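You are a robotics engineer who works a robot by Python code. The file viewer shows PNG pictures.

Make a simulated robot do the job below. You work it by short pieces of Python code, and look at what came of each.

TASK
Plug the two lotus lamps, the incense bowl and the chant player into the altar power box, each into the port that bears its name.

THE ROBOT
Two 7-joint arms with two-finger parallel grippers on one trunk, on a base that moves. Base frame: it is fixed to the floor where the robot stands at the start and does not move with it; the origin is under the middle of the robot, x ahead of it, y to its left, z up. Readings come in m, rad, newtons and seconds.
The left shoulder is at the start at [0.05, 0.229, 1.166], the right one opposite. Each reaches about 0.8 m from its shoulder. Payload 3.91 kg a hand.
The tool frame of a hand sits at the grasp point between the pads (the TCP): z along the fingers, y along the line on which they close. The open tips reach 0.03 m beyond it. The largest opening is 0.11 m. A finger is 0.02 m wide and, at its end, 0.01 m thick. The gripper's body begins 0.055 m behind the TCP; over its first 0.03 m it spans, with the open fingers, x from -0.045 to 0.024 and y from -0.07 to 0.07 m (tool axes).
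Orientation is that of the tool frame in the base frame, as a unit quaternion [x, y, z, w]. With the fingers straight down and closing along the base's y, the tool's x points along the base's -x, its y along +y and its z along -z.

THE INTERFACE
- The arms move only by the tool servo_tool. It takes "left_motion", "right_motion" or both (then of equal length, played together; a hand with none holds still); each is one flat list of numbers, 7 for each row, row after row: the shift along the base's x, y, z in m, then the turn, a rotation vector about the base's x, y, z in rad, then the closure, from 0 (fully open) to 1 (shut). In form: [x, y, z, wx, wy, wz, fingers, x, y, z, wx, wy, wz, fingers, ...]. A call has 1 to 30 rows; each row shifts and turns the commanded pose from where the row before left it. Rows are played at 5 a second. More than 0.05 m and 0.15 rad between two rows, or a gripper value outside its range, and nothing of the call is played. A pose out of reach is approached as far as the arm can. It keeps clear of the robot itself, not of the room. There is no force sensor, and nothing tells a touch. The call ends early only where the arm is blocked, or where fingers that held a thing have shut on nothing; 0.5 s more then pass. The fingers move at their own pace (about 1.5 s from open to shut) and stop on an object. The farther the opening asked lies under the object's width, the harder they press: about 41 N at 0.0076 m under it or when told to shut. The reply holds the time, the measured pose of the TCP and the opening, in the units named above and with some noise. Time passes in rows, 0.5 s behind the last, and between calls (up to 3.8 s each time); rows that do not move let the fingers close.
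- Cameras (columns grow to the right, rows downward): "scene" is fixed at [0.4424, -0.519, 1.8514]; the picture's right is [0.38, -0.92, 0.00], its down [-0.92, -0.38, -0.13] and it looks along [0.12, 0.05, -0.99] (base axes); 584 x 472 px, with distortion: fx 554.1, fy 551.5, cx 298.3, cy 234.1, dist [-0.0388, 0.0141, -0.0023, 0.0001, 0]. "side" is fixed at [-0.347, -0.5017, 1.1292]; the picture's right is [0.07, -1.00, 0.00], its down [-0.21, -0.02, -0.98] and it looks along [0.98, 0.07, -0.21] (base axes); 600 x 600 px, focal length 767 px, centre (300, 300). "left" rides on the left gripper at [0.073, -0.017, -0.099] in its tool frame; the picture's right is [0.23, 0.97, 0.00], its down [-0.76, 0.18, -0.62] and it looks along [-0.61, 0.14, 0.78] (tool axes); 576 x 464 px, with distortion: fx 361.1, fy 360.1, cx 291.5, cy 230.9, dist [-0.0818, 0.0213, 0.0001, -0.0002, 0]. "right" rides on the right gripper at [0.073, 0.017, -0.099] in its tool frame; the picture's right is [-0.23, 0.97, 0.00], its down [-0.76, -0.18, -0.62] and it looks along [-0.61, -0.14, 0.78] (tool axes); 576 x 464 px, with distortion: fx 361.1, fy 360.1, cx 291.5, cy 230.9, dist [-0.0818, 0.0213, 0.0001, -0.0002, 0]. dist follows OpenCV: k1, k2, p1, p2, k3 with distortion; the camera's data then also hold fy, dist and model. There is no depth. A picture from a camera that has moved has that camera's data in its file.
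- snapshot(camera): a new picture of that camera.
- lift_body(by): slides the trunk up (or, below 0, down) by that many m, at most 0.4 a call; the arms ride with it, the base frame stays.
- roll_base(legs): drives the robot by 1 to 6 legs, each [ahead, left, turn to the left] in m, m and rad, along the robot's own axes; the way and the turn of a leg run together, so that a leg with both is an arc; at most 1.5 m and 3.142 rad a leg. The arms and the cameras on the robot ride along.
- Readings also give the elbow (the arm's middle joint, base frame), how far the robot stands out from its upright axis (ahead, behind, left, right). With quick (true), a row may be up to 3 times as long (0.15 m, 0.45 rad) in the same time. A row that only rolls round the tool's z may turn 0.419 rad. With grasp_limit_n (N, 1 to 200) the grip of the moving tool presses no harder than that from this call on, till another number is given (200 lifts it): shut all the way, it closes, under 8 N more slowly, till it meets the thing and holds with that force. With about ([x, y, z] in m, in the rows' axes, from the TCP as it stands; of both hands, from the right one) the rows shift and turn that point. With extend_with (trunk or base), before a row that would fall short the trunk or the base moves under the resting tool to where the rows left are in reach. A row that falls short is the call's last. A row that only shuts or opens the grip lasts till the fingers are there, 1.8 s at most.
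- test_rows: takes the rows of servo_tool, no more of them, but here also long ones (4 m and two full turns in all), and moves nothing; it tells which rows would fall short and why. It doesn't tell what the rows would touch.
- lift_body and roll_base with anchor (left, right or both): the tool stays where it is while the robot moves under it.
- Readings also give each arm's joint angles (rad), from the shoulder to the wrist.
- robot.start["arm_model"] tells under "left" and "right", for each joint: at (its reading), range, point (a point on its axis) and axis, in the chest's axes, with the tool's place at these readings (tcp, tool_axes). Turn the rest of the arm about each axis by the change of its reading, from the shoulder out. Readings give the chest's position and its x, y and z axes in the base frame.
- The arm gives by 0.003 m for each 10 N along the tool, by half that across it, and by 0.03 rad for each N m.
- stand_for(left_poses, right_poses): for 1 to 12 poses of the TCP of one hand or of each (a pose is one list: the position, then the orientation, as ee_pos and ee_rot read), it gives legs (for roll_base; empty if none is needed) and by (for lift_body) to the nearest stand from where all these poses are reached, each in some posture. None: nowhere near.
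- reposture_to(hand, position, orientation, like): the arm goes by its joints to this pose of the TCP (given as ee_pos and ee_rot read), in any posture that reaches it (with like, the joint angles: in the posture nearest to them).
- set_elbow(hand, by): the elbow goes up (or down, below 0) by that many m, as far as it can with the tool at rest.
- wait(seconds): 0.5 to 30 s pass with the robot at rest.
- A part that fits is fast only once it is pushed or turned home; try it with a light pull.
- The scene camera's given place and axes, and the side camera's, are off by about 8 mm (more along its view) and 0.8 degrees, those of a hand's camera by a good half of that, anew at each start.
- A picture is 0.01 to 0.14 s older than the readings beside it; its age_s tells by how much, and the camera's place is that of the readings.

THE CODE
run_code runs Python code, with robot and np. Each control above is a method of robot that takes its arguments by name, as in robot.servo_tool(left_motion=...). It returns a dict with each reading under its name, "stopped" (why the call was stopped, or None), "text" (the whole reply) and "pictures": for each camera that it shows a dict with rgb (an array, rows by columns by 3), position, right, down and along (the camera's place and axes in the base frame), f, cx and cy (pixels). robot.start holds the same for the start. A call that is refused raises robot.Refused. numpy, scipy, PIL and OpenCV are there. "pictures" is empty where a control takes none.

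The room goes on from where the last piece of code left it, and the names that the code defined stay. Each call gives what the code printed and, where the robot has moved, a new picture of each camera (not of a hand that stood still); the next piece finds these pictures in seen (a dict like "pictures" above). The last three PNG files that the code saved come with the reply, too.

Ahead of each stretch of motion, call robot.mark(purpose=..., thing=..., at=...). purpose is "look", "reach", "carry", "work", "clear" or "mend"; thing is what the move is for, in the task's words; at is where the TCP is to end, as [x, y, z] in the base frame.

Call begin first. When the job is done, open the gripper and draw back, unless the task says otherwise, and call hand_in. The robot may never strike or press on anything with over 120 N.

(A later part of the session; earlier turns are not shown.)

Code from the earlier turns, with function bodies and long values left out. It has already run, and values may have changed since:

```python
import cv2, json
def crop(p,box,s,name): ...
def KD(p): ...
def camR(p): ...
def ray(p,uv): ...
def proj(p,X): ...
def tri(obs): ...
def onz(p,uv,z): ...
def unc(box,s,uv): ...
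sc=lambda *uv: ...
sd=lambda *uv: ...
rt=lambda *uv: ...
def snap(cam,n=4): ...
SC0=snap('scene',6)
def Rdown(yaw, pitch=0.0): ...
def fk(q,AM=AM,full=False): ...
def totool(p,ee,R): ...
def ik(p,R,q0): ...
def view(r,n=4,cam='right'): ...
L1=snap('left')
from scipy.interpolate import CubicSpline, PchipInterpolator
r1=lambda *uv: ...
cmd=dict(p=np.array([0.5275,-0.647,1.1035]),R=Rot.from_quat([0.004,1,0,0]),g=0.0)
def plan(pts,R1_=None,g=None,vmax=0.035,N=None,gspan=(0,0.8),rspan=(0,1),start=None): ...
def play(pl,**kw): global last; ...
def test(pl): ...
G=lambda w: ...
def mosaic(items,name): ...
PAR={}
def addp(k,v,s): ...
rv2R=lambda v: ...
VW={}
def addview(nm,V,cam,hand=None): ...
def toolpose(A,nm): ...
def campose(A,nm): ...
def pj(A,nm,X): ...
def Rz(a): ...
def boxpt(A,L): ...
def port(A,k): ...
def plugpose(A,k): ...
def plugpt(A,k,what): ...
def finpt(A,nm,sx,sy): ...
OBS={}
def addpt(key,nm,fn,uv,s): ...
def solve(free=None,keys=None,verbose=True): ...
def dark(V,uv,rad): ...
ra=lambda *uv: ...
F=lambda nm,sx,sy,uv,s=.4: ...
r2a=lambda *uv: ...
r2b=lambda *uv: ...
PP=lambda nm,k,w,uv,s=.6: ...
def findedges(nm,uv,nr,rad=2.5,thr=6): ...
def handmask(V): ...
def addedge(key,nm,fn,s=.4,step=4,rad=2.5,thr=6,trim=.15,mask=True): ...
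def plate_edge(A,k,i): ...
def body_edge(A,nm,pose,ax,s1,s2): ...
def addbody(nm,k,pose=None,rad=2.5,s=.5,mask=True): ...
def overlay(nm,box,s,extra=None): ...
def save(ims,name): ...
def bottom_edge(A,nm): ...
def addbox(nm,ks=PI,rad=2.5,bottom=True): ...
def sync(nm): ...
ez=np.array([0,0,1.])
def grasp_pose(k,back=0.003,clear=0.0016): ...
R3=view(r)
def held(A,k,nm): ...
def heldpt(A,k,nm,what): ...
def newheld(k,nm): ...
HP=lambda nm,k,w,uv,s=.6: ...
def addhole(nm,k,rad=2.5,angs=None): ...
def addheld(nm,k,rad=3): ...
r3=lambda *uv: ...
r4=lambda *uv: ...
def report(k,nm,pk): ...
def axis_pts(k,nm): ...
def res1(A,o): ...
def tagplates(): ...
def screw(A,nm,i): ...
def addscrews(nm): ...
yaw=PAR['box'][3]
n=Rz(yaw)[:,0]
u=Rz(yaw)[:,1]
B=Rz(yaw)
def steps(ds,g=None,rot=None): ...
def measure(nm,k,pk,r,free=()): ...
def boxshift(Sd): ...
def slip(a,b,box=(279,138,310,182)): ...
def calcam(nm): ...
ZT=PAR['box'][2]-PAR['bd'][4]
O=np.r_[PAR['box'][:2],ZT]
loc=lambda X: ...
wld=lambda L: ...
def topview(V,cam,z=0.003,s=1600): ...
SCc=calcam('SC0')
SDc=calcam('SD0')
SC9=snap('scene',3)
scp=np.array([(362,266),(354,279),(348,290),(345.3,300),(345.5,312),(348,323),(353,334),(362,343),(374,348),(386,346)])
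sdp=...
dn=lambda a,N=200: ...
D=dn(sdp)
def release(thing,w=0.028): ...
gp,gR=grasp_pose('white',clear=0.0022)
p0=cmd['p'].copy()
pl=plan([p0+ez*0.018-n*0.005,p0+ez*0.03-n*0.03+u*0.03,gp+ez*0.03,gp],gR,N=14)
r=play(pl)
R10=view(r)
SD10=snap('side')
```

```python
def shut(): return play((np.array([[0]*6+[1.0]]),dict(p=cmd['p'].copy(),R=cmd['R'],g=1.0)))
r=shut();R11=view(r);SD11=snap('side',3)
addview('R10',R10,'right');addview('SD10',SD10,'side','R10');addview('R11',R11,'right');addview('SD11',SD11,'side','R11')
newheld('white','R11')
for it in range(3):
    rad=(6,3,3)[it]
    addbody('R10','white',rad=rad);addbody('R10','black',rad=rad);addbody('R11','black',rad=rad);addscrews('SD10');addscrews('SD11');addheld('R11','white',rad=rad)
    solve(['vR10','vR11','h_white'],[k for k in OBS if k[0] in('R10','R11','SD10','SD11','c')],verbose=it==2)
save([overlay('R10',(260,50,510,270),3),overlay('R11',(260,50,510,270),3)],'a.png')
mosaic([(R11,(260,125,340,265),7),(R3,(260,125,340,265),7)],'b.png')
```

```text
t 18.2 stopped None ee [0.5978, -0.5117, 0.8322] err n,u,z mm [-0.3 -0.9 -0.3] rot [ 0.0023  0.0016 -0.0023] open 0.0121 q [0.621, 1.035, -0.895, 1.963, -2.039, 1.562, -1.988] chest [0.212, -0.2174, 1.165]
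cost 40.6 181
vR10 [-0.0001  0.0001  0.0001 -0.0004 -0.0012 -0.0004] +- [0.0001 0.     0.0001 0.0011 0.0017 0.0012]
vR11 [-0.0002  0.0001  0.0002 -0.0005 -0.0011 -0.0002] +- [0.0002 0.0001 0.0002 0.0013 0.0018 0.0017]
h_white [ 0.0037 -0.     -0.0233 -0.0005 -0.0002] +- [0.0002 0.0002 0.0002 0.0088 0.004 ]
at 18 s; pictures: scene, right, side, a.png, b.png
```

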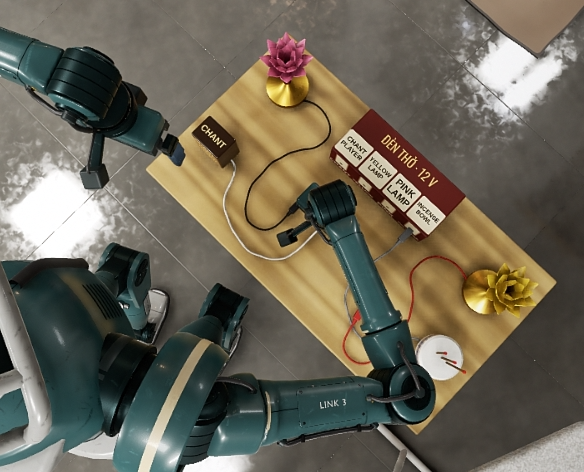

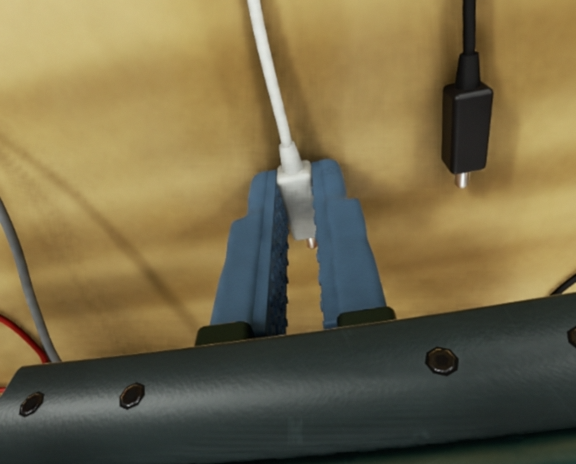

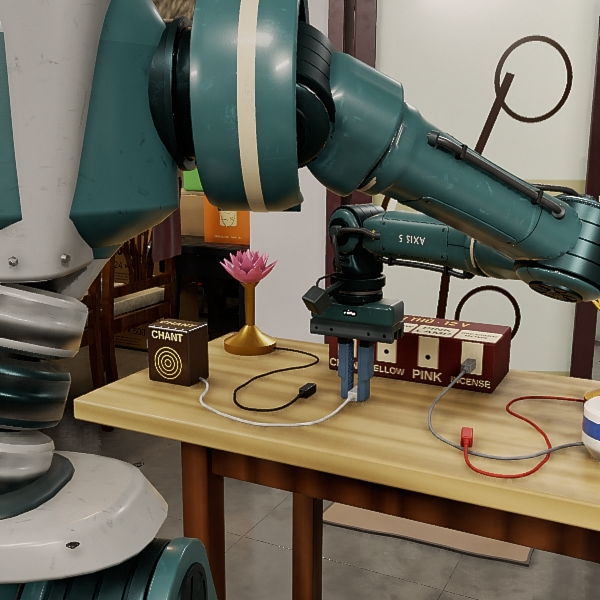

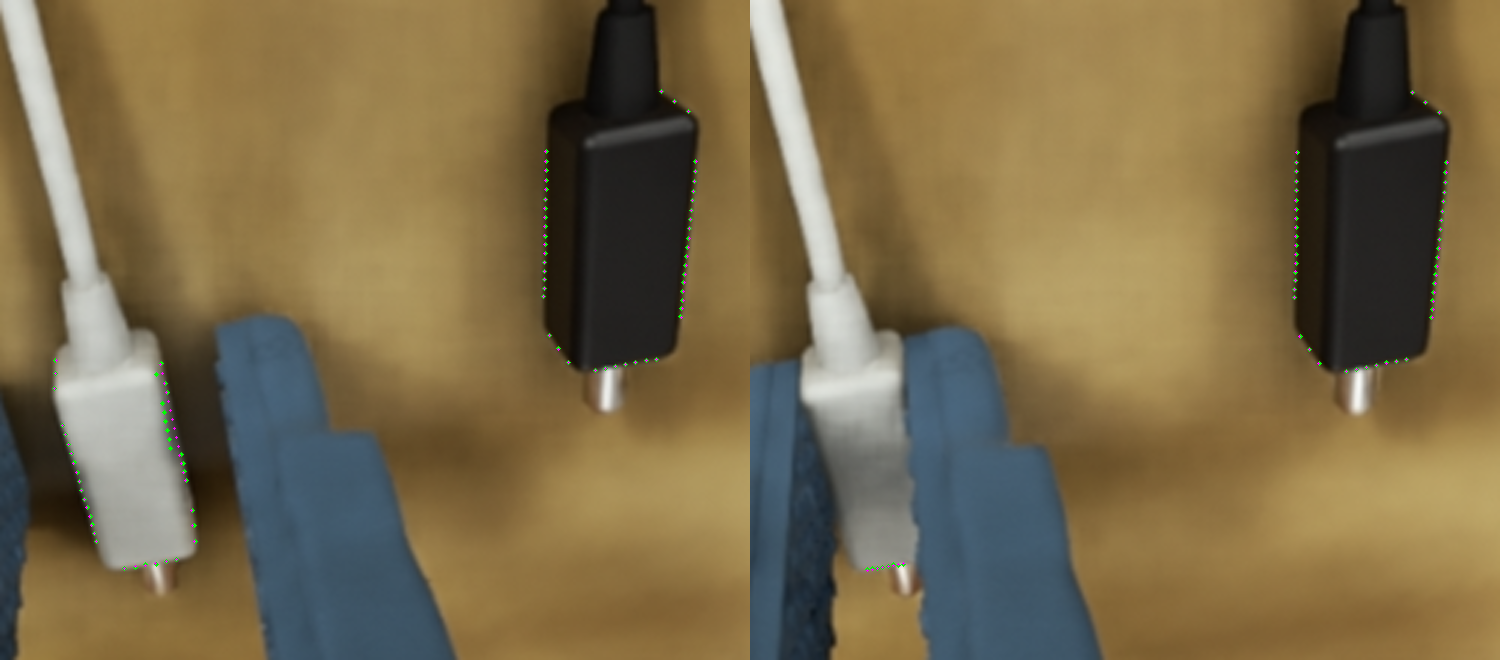

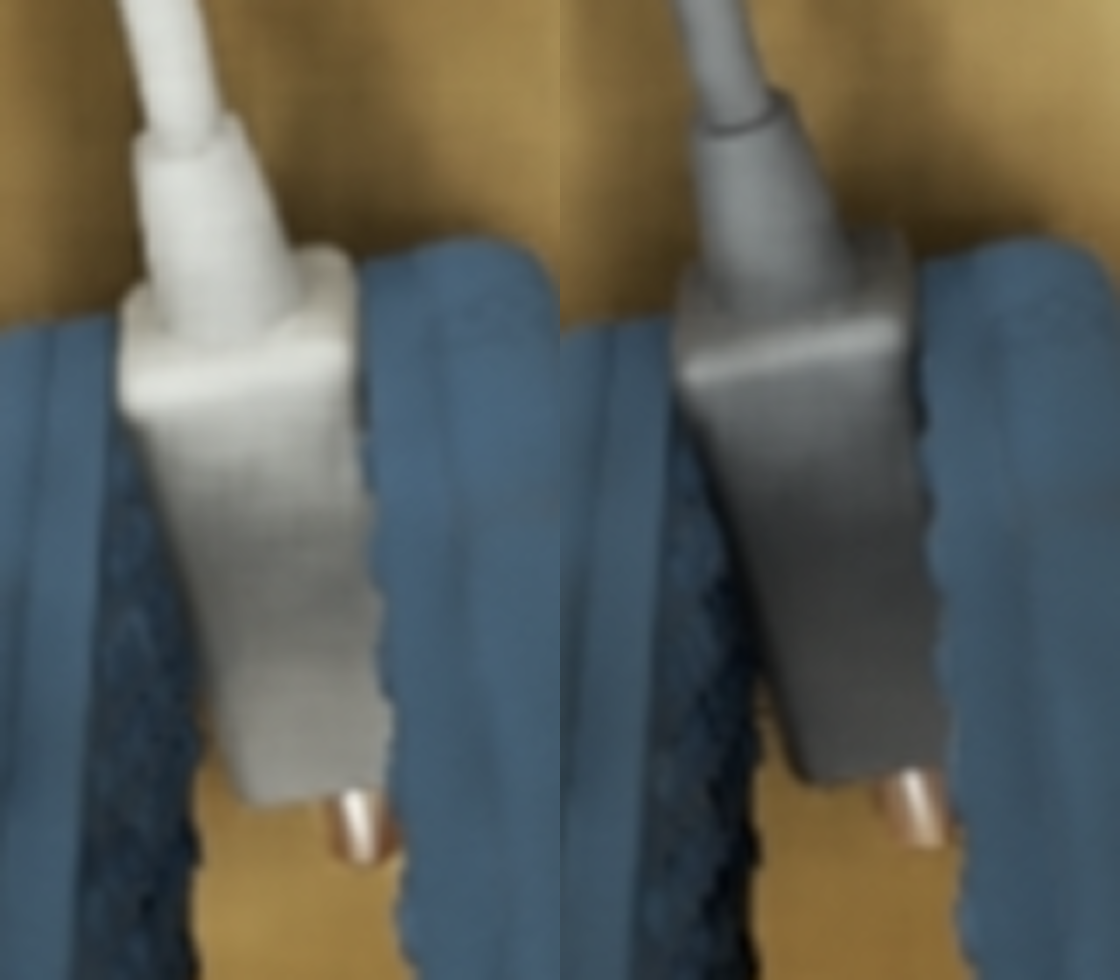

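```python
ZB=0.0005
def target(k,pk,gap):
    h=PAR['h_'+k];return port(PAR,pk)[0]-n*(h[0]+PAR['pd'][0]/2+PAR['pd'][3]+gap)-u*h[1]+ez*(ZB-h[2])
sync('R11');tg=target('white','chant',0.004)-ez*0.0005;p0=cmd['p'].copy();print(loc(p0),loc(tg))
robot.mark(purpose="carry",thing="chant player's plug",at=tg.tolist())
r=play(plan([p0+ez*0.016+n*0.012,tg-n*0.016-u*0.042,tg-n*0.006-u*0.004,tg],Rdown(yaw),N=10))
e,a=measure('R12','white','chant',r);print(slip('R11','R12'))
save([overlay('R12',(0,130,450,360),2),overlay('R12',(280,220,340,275),10,axis_pts('white','R12'))],'a.png')
```

```text
[-0.0998  0.0353  0.0295] [-0.0325  0.0898  0.0624]
t 20.7 stopped None ee [0.6816, -0.4848, 0.8643] err n,u,z mm [ 0.5  1.9 -0.5] rot [ 0.002  -0.0004 -0.0024] open 0.012 q [0.852, 0.799, -0.922, 1.681, -2.039, 1.698, -2.07] chest [0.2119, -0.2174, 1.165]
n 201 rms 0.15 v [-0.0008 -0.0004 -0.0001  0.0002  0.0002 -0.0004] tcp-cmd mm [ 0.04  1.6  -0.7 ]
tip - port (n,u,z) mm [-3.96  1.56 -0.69] plug rot [ 0.0012 -0.0005 -0.0022]
(array([ 0.22, -0.68]), 0.985)
at 21 s; pictures: scene, right, side, a.png
```

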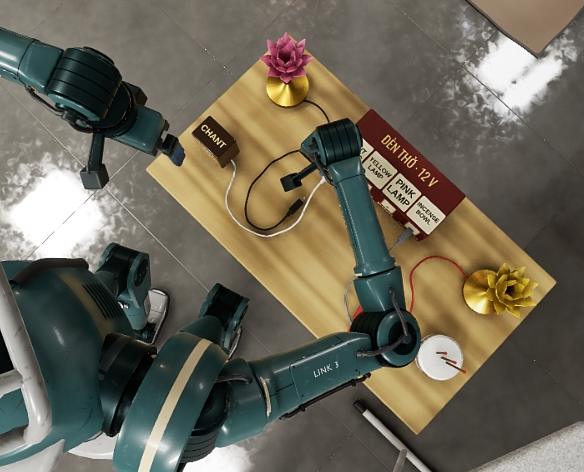

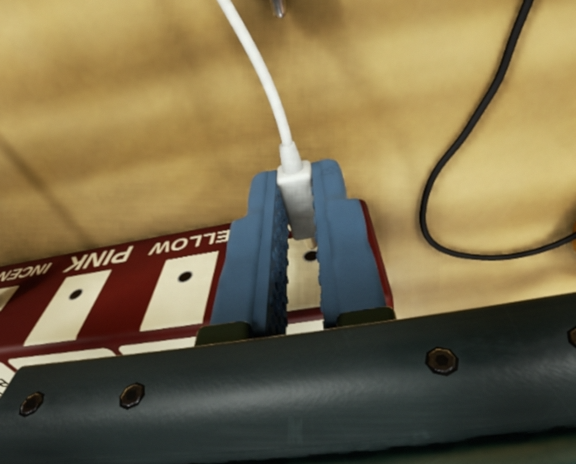

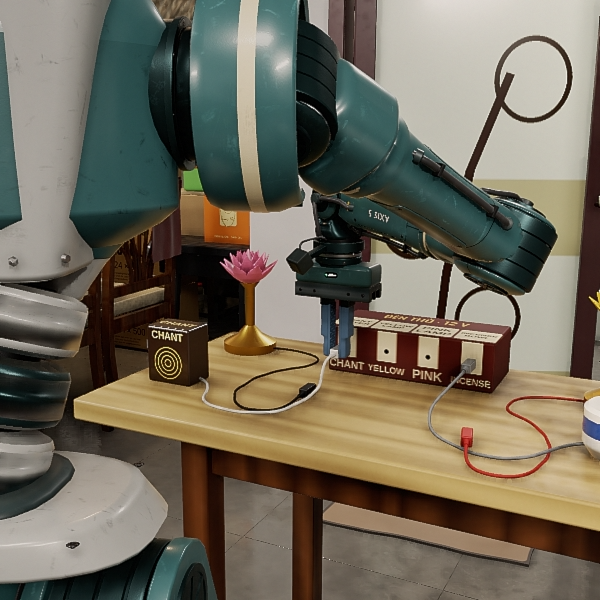

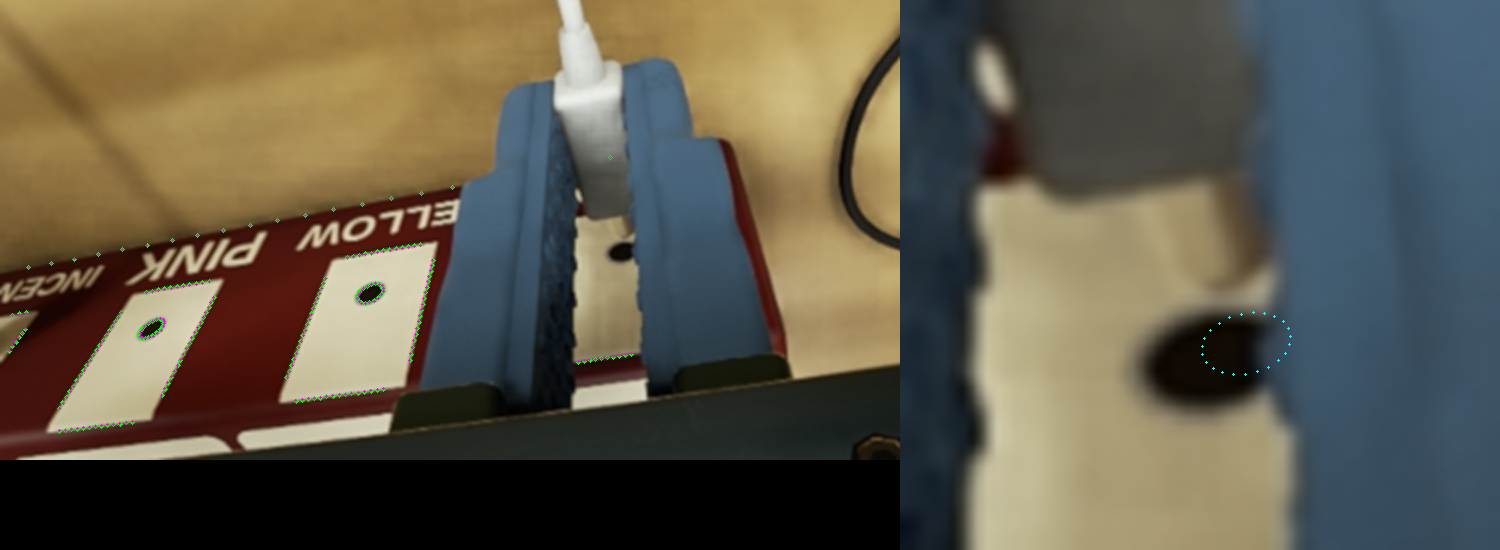

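```python
def frontres(nm,k):
    addheld(nm,k);o=OBS.pop((nm,(k,'hf')),None);return None if o is None else np.round(res1(PAR,o),2)
print(frontres('R11','white'),frontres('R12','white'));addheld('R11','white')
def enter(nm,e,thing):
    sync(nm);d=-e[0]+0.001
    pl=steps([[d*.2,-e[1],ZB-e[2]],[d*.3,0,0],[d*.25,0,0],[d*.25,0,0]])
    robot.mark(purpose="work",thing=thing,at=(pl[1]['p']+n*0.0086).tolist())
    return play(pl)
r=enter('R12',e,"chant player's plug")
e,a=measure('R13','white','chant',r);print(slip('R12','R13'),frontres('R13','white'))
save([overlay('R13',(0,130,450,360),2),overlay('R13',(280,220,340,275),10)],'a.png')
```

```text
[ 0.11  0.09  0.04 -0.09 -0.07  0.26 -0.14 -0.19] [-0.15 -0.12 -0.2  -0.2  -0.14 -0.14 -0.06 -0.06]
t 21.9 stopped None ee [0.6845, -0.4892, 0.8654] err n,u,z mm [-0.1 -1.1  0.1] rot [0.0016 0.004  0.0036] open 0.012 q [0.86, 0.799, -0.922, 1.66, -2.032, 1.698, -2.089] chest [0.212, -0.2172, 1.1649]
n 196 rms 0.14 v [ 0.0001  0.0002  0.0002  0.0004 -0.0006 -0.0009] tcp-cmd mm [-0.04 -0.07  0.03]
tip - port (n,u,z) mm [0.87 0.03 0.42] plug rot [0.0024 0.0034 0.0002]
(array([-0.14, -0.13]), 0.998) [-0.08 -0.11 -0.17 -0.14 -0.13 -0.17 -0.16 -0.19]
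at 22 s; pictures: scene, right, side, a.png
```

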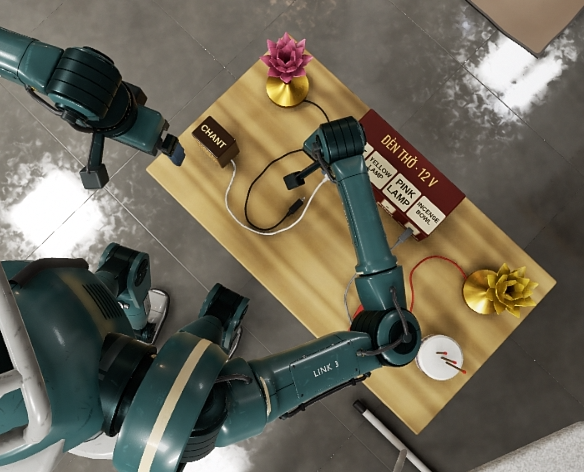

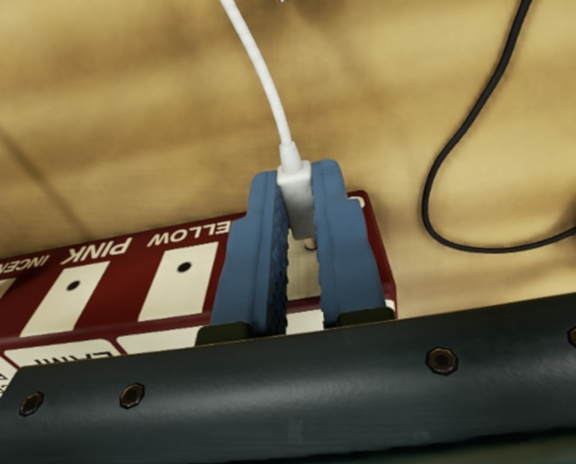

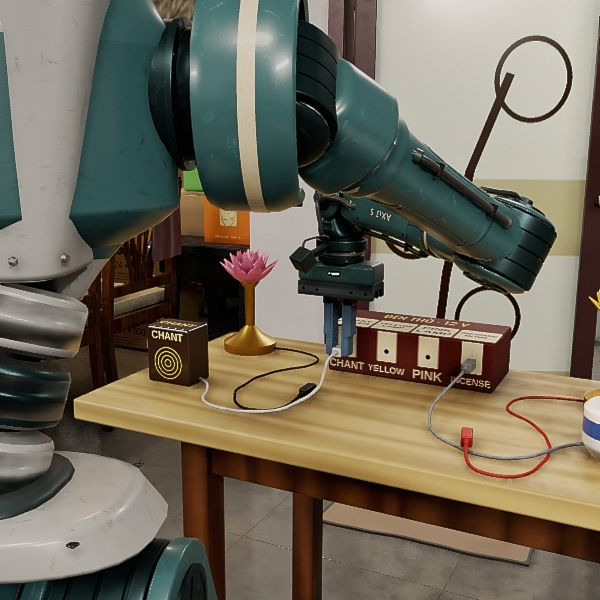

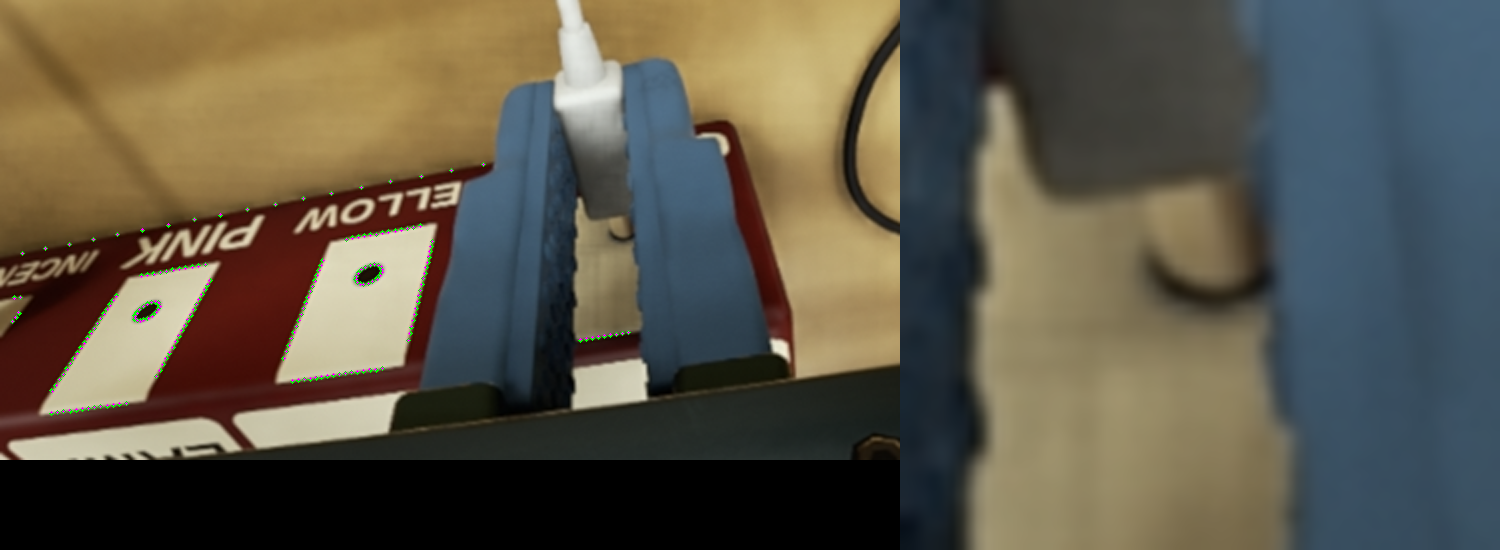

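```python
def push(e,pre=0.0052):
    d=0.0096-e[0]+pre
    return play(steps([[d*f,0,0] for f in(.14,.19,.19,.17,.14,.10,.07)]))
r=push(e)
e,a=measure('R14','white','chant',r);print(slip('R12','R14'),frontres('R14','white'),boxshift(VW['SD14']['V']))
save([overlay('R14',(0,130,450,360),2),overlay('R14',(280,220,340,275),10)],'a.png')
```

```text
t 23.5 stopped None ee [0.6928, -0.4935, 0.8655] err n,u,z mm [-4.7 -1.9  0.2] rot [0.0075 0.013  0.0056] open 0.012 q [0.88, 0.784, -0.925, 1.606, -2.025, 1.696, -2.124] chest [0.2108, -0.2168, 1.1665]
n 191 rms 0.23 v [ 0.0001  0.0008 -0.0003 -0.0008 -0.0011 -0.001 ] tcp-cmd mm [-4.71 -0.16 -0.01]
tip - port (n,u,z) mm [ 9.93 -0.01  0.14] plug rot [0.0027 0.0121 0.0019]
(array([-0.12, -0.33]), 0.997) None {'chant': array([7.1 , 0.51]), 'yellow': array([ 0.03, -0.04]), 'pink': array([0.04, 0.01])}
at 24 s; pictures: scene, right, side, a.png
```

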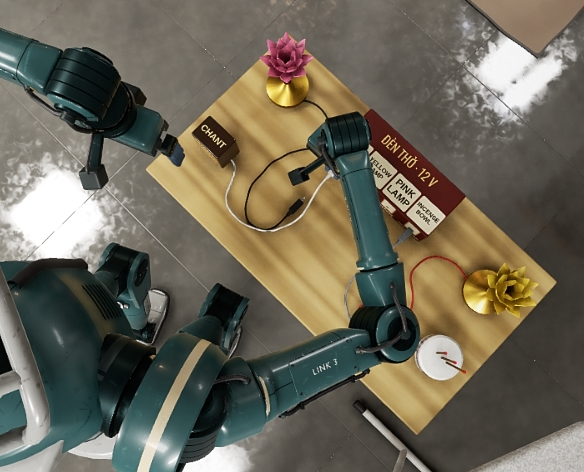

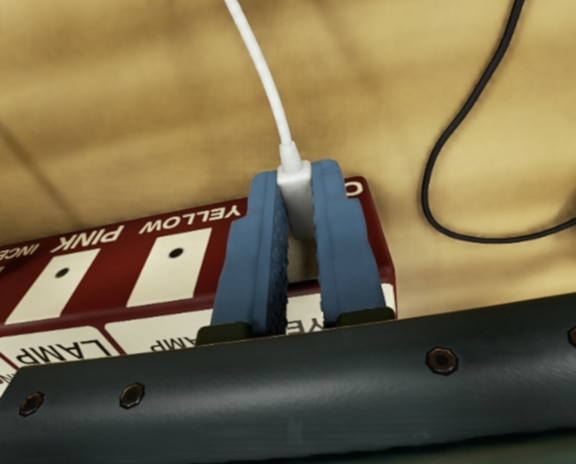

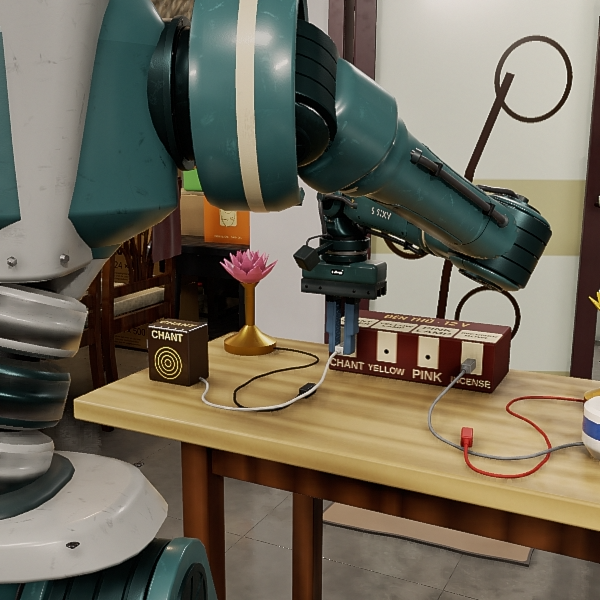

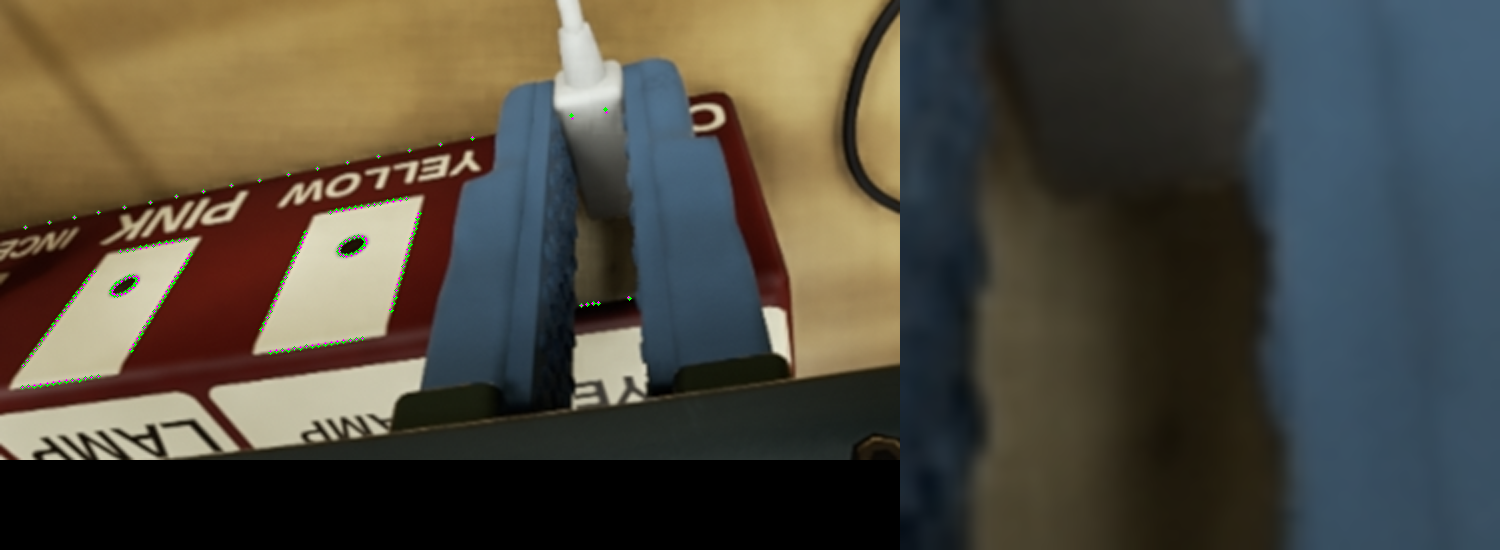

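```python
def pull(nm,thing,extra=0.001):
    d=(cmd['p']-toolpose(PAR,nm)[0])@n+extra
    robot.mark(purpose="work",thing=thing,at=(cmd['p']-n*d).tolist())
    return play(steps([[-d*f,0,0] for f in(.45,.35,.2)]))
r=pull('R14',"chant player's plug")
e,a=measure('R15','white','chant',r);print(slip('R14','R15'))
for k in('R14','R15'): print(k,dark(VW[k]['V'],pj(PAR,k,port(PAR,'yellow'))[0],13))
SC15=snap('scene',4);L15=snap('left',4)
save([topview(SC15,SCc,s=3200)[450:1150,300:1200]],'a.png')
mosaic([(VW['SD15']['V'],(230,335,360,425),6),(L15,(0,0,180,160),4)],'b.png')
```

```text
t 24.4 stopped None ee [0.6925, -0.4933, 0.8651] err n,u,z mm [ 0.6 -1.9 -0.2] rot [0.0008 0.0001 0.0016] open 0.012 q [0.873, 0.791, -0.925, 1.627, -2.035, 1.691, -2.11] chest [0.2118, -0.2163, 1.166]
n 190 rms 0.22 v [ 0.      0.0002  0.0005 -0.001  -0.0002 -0.0012] tcp-cmd mm [ 0.75 -0.11 -0.35]
tip - port (n,u,z) mm [10.   -0.05  0.18] plug rot [ 0.0027 -0.0016 -0.0014]
(array([-0.02,  0.11]), 0.999)
R14 [175.64   252.5911]
R15 [175.719  252.9768]
at 24 s; pictures: scene, side, a.png, b.png
```

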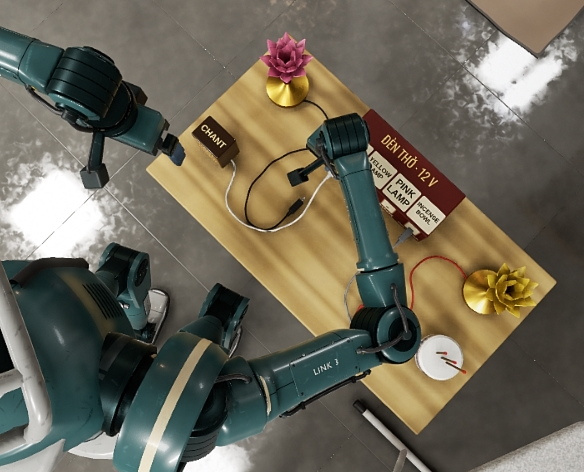

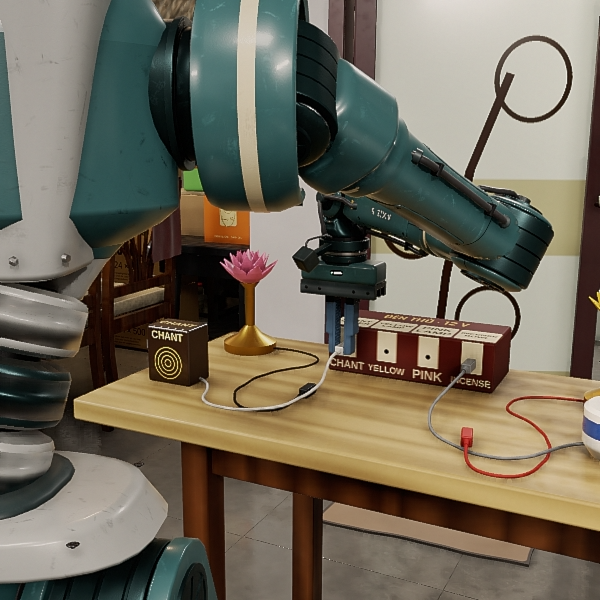

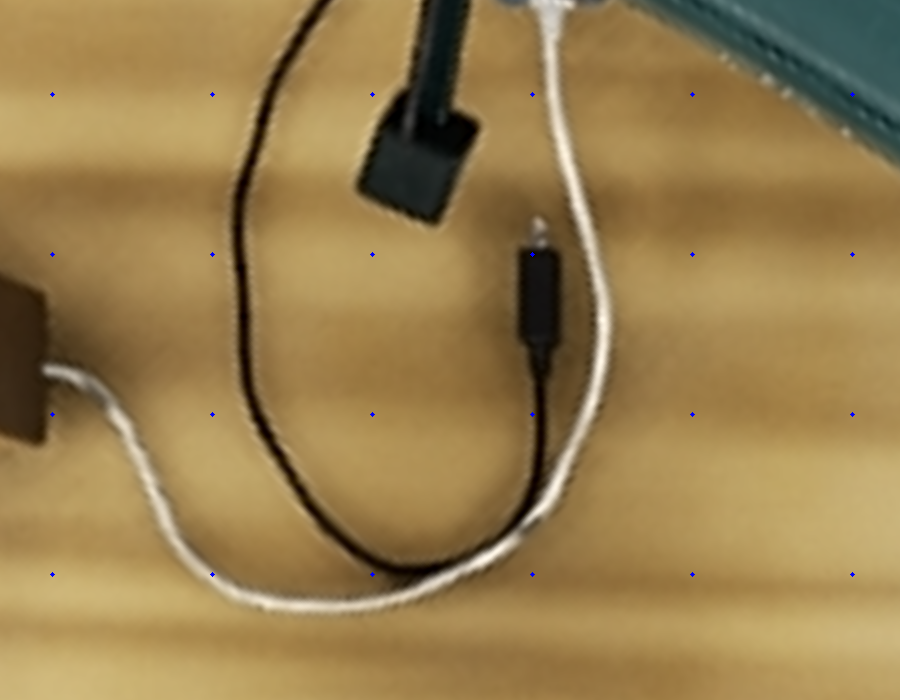

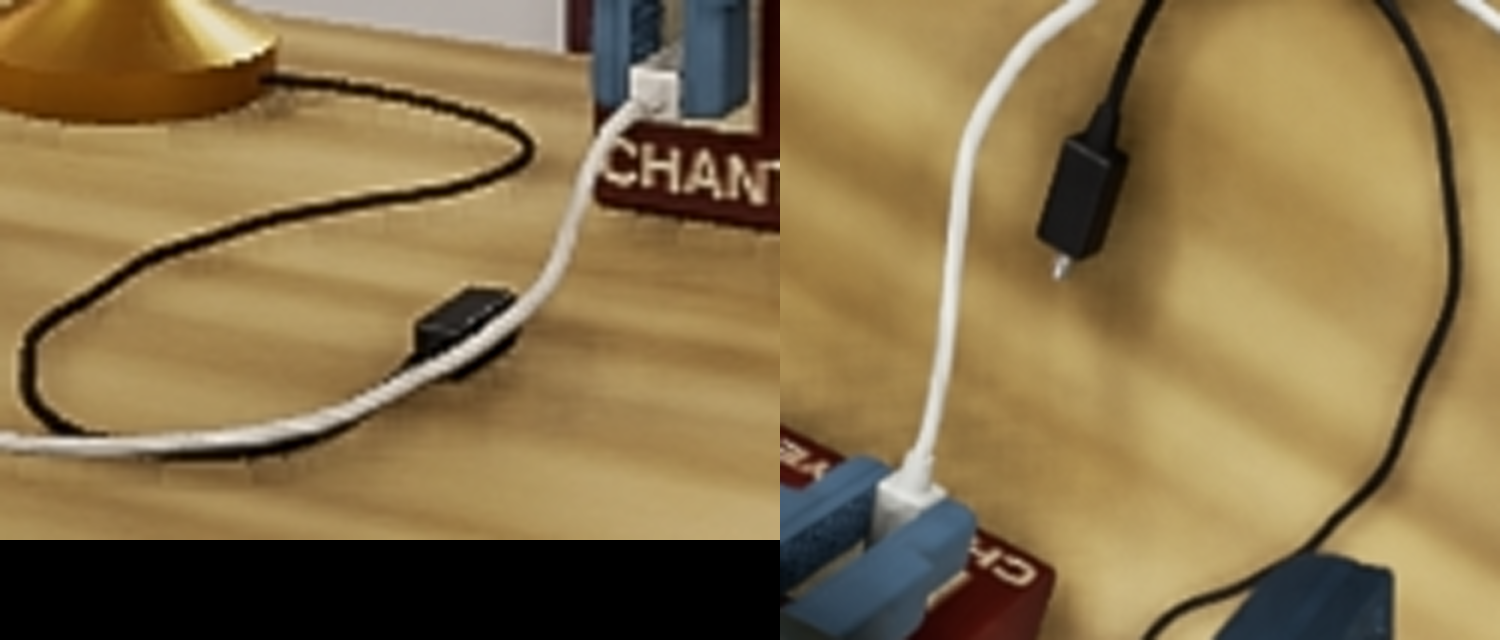

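```python
tv=lambda x,y:wld([0.12-(y+450)/3200,0.36-(x+300)/3200,0.003])
D=dn(np.array([unc((230,335),6,q) for q in [(628,112),(600,145),(580,200),(555,265),(520,315),(460,358),(400,385),(330,415),(260,435)]]))
for q in [(553,110),(566,160),(581,210),(594,260),(602,310),(600,360),(588,410),(568,460)]:
    uv=proj(SCc,tv(*q))[0];zs=np.linspace(-.005,.045,101);X=np.array([onz(SCc,uv,ZT+z) for z in zs]);d=np.linalg.norm(proj(SDc,X)[:,None]-D,axis=2).min(1);i=d.argmin();print(loc(X[i]),round(d[i],1),np.round(zs[d<.7][[0,-1]],4))
# left camera, aligned on the black plug and the white plug's boot
Xs=np.array([plugpt(PAR,'black','tip'),plugpt(PAR,'black','boot'),heldpt(PAR,'white','R15','boot')]);us=np.array([unc((0,0),4,q) for q in[(1059-780,279),(1111-780,101),(925-780,453)]])
off=us-proj(L15,Xs);print(off)
D=dn(np.array([unc((0,0),4,(x-780,y)) for x,y in [(928,440),(940,380),(949,310),(955,240),(962,170),(985,100),(1025,45),(1078,5)]]))-off.mean(0)
for q in [(553,110),(566,160),(581,210),(594,260),(602,310),(600,360),(588,410)]:
    uv=proj(SCc,tv(*q))[0];zs=np.linspace(-.005,.045,101);X=np.array([onz(SCc,uv,ZT+z) for z in zs]);d=np.linalg.norm(proj(L15,X)[:,None]-D,axis=2).min(1);i=d.argmin();print(loc(X[i]),round(d[i],1))
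mosaic([(L1,(40,0,120,90),7),(L15,(40,0,120,90),7)],'a.png')
# finger thickness at the tip
c=calcam('R10');p,R=toolpose(PAR,'R10');ct=totool(c,p,R)
for uv in [(333,158),(360,160),(367,178),(388,197)]:
    o,d=ray(ct,uv);print(o+d*((0.0097 if uv[0]<340 else 0.005)-o[0])/d[0])
```

```text
[-0.0607  0.0896  0.035 ] 0.0 [0.032  0.0375]
[-0.0754  0.086   0.032 ] 0.1 [0.0275 0.035 ]
[-0.0901  0.0818  0.029 ] 0.1 [0.0255 0.0325]
[-0.1049  0.0782  0.0255] 0.1 [0.023  0.0285]
[-0.1197  0.0762  0.021 ] 0.1 [0.019  0.0225]
[-0.1346  0.0773  0.017 ] 0.2 [0.016 0.018]
[-0.1497  0.0813  0.0135] 0.1 [0.013  0.0145]
[-0.165   0.0878  0.0115] 0.1 [0.0105 0.0125]
[[1.9098 6.8669]
 [2.1365 5.5902]
 [2.5911 6.0898]]
[-0.0613  0.0892  0.0385] 0.2
[-0.0757  0.0858  0.034 ] 0.2
[-0.0903  0.0817  0.03  ] 0.2
[-0.1051  0.078   0.027 ] 0.3
[-0.12    0.0759  0.024 ] 0.3
[-0.1349  0.0769  0.02  ] 0.3
[-0.1496  0.0814  0.013 ] 0.1
[0.0097 0.0153 0.028 ]
[0.005  0.0255 0.031 ]
[0.005  0.0259 0.0171]
[0.005  0.0305 0.0032]
at 24 s; pictures: a.png
```

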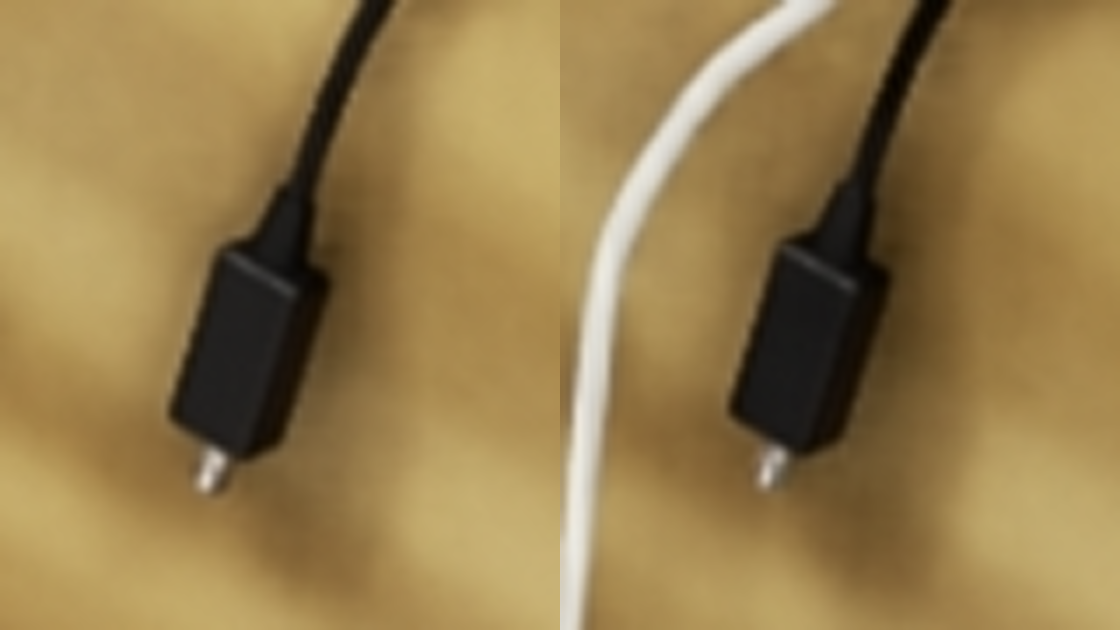

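```python
release("chant player's plug",0.021)
gp,gR=grasp_pose('black',clear=0.0018);p0=cmd['p'].copy();hv=gp+ez*0.03+u*0.0065
robot.mark(purpose="reach",thing="pink lotus lamp's plug",at=gp.tolist())
r=play(plan([p0+ez*0.016-n*0.003,p0+ez*0.02-n*0.03+u*0.006,hv+ez*0.013+n*0.008,hv],gR,N=10))
R16=view(r);SD16=snap('side',3);addview('R16',R16,'right');addview('SD16',SD16,'side','R16')
for it in range(3):
    addbody('R16','black',rad=(6,3,3)[it]);addscrews('SD16')
    solve(['vR16'],[k for k in OBS if k[0] in('R16','SD16')],verbose=it==2)
print(loc(toolpose(PAR,'R16')[0]),loc(cmd['p']))
save([overlay('R16',(180,80,420,330),4)],'a.png')
```

```text
t 25.0 stopped None ee [0.6925, -0.4915, 0.866] err n,u,z mm [-0.  -0.2  0.7] rot [ 0.0004 -0.0019  0.0016] open 0.0208 q [0.871, 0.794, -0.923, 1.63, -2.035, 1.689, -2.11] chest [0.2114, -0.2163, 1.166]
t 27.3 stopped None ee [0.6077, -0.4425, 0.8627] err n,u,z mm [ 0.3 -1.1  0.6] rot [-0.0012  0.0043  0.0009] open 0.0208 q [0.759, 0.859, -0.956, 1.991, -2.046, 1.721, -1.831] chest [0.2113, -0.2163, 1.166]
cost 20.0 48
vR16 [-0.001  -0.001   0.0006  0.0006  0.0001  0.0005] +- [0.0002 0.0001 0.0002 0.0012 0.0018 0.0019]
[-0.1163  0.1018  0.0599] [-0.1167  0.1039  0.0597]
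at 27 s; pictures: scene, right, side, a.png
```

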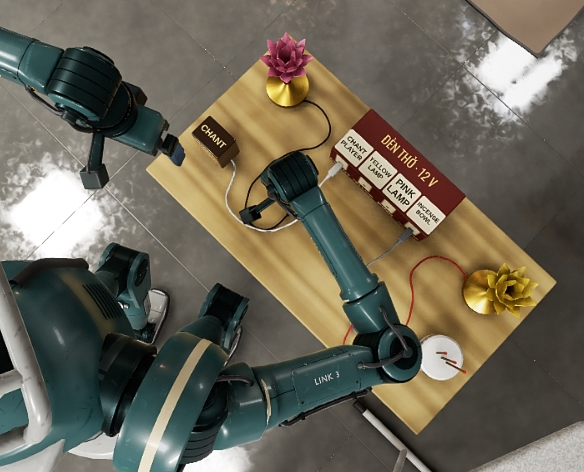

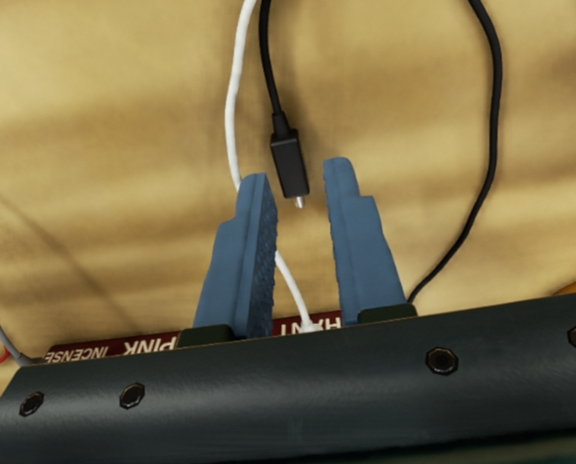

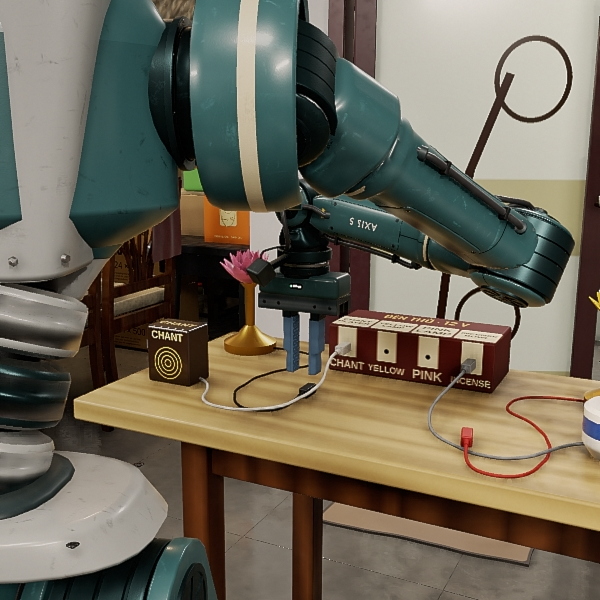

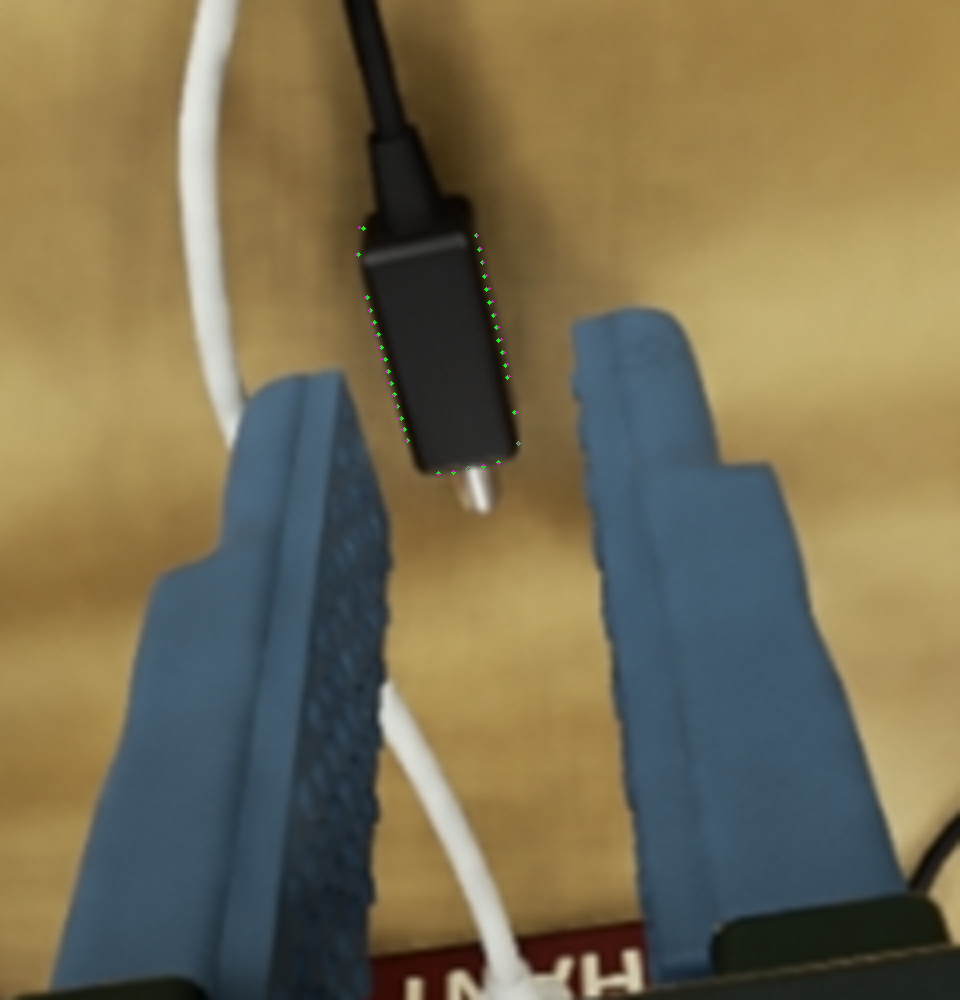

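```python
sync('R16');d=B.T@(gp+u*0.0005-cmd['p']);print(d)
rows,end=steps([[d[0],.001,-.005],[0,0,-.007],[0,(d[1]-.001)*.7,-.003],[0,(d[1]-.001)*.3,-.005],[0,0,-.007],[0,0,d[2]+.027],[0,0,0]],rot=(gR*cmd['R'].inv()).as_rotvec())
rows=np.vstack([rows,[0]*6+[1.]]);end['g']=1.
r=play((rows,end))
R17=view(r);SD17=snap('side',4);addview('R17',R17,'right');addview('SD17',SD17,'side','R17');newheld('black','R17')
for it in range(3):
    addscrews('SD17');addheld('R17','black',rad=(6,3,3)[it])
    solve(['vR17','h_black'],[k for k in OBS if k[0] in('R17','SD17','c')],verbose=it==2)
print(loc(toolpose(PAR,'R17')[0]),loc(cmd['p']),loc(held(PAR,'black','R17')[0]),[k for k in OBS if k[0]=='SD17'])
save([overlay('R17',(220,100,380,300),5),overlay('SD17',(250,290,370,420),6)],'a.png')
```

```text
[-0.0004 -0.0039 -0.0302]
t 29.3 stopped None ee [0.6054, -0.4472, 0.8325] err n,u,z mm [-0.  -0.4  0.4] rot [ 0.0016 -0.0023  0.0029] open 0.0118 q [0.709, 0.864, -0.988, 1.958, -2.1, 1.641, -1.855] chest [0.2114, -0.2163, 1.166]
cost 3.1 33
vR17 [ 0.0001 -0.0008  0.0002  0.0014  0.      0.    ] +- [0.0005 0.0002 0.0002 0.0018 0.0019 0.0019]
h_black [ 0.0026 -0.     -0.0236  0.0018  0.0003] +- [0.0002 0.0002 0.0002 0.0088 0.004 ]
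[-0.1162  0.098   0.0298] [-0.1167  0.0979  0.0297] [-0.1136  0.0981  0.0062] [('SD17', ('s', 0)), ('SD17', ('s', 1)), ('SD17', ('s', 2)), ('SD17', ('s', 3))]
at 29 s; pictures: scene, right, side, a.png
```

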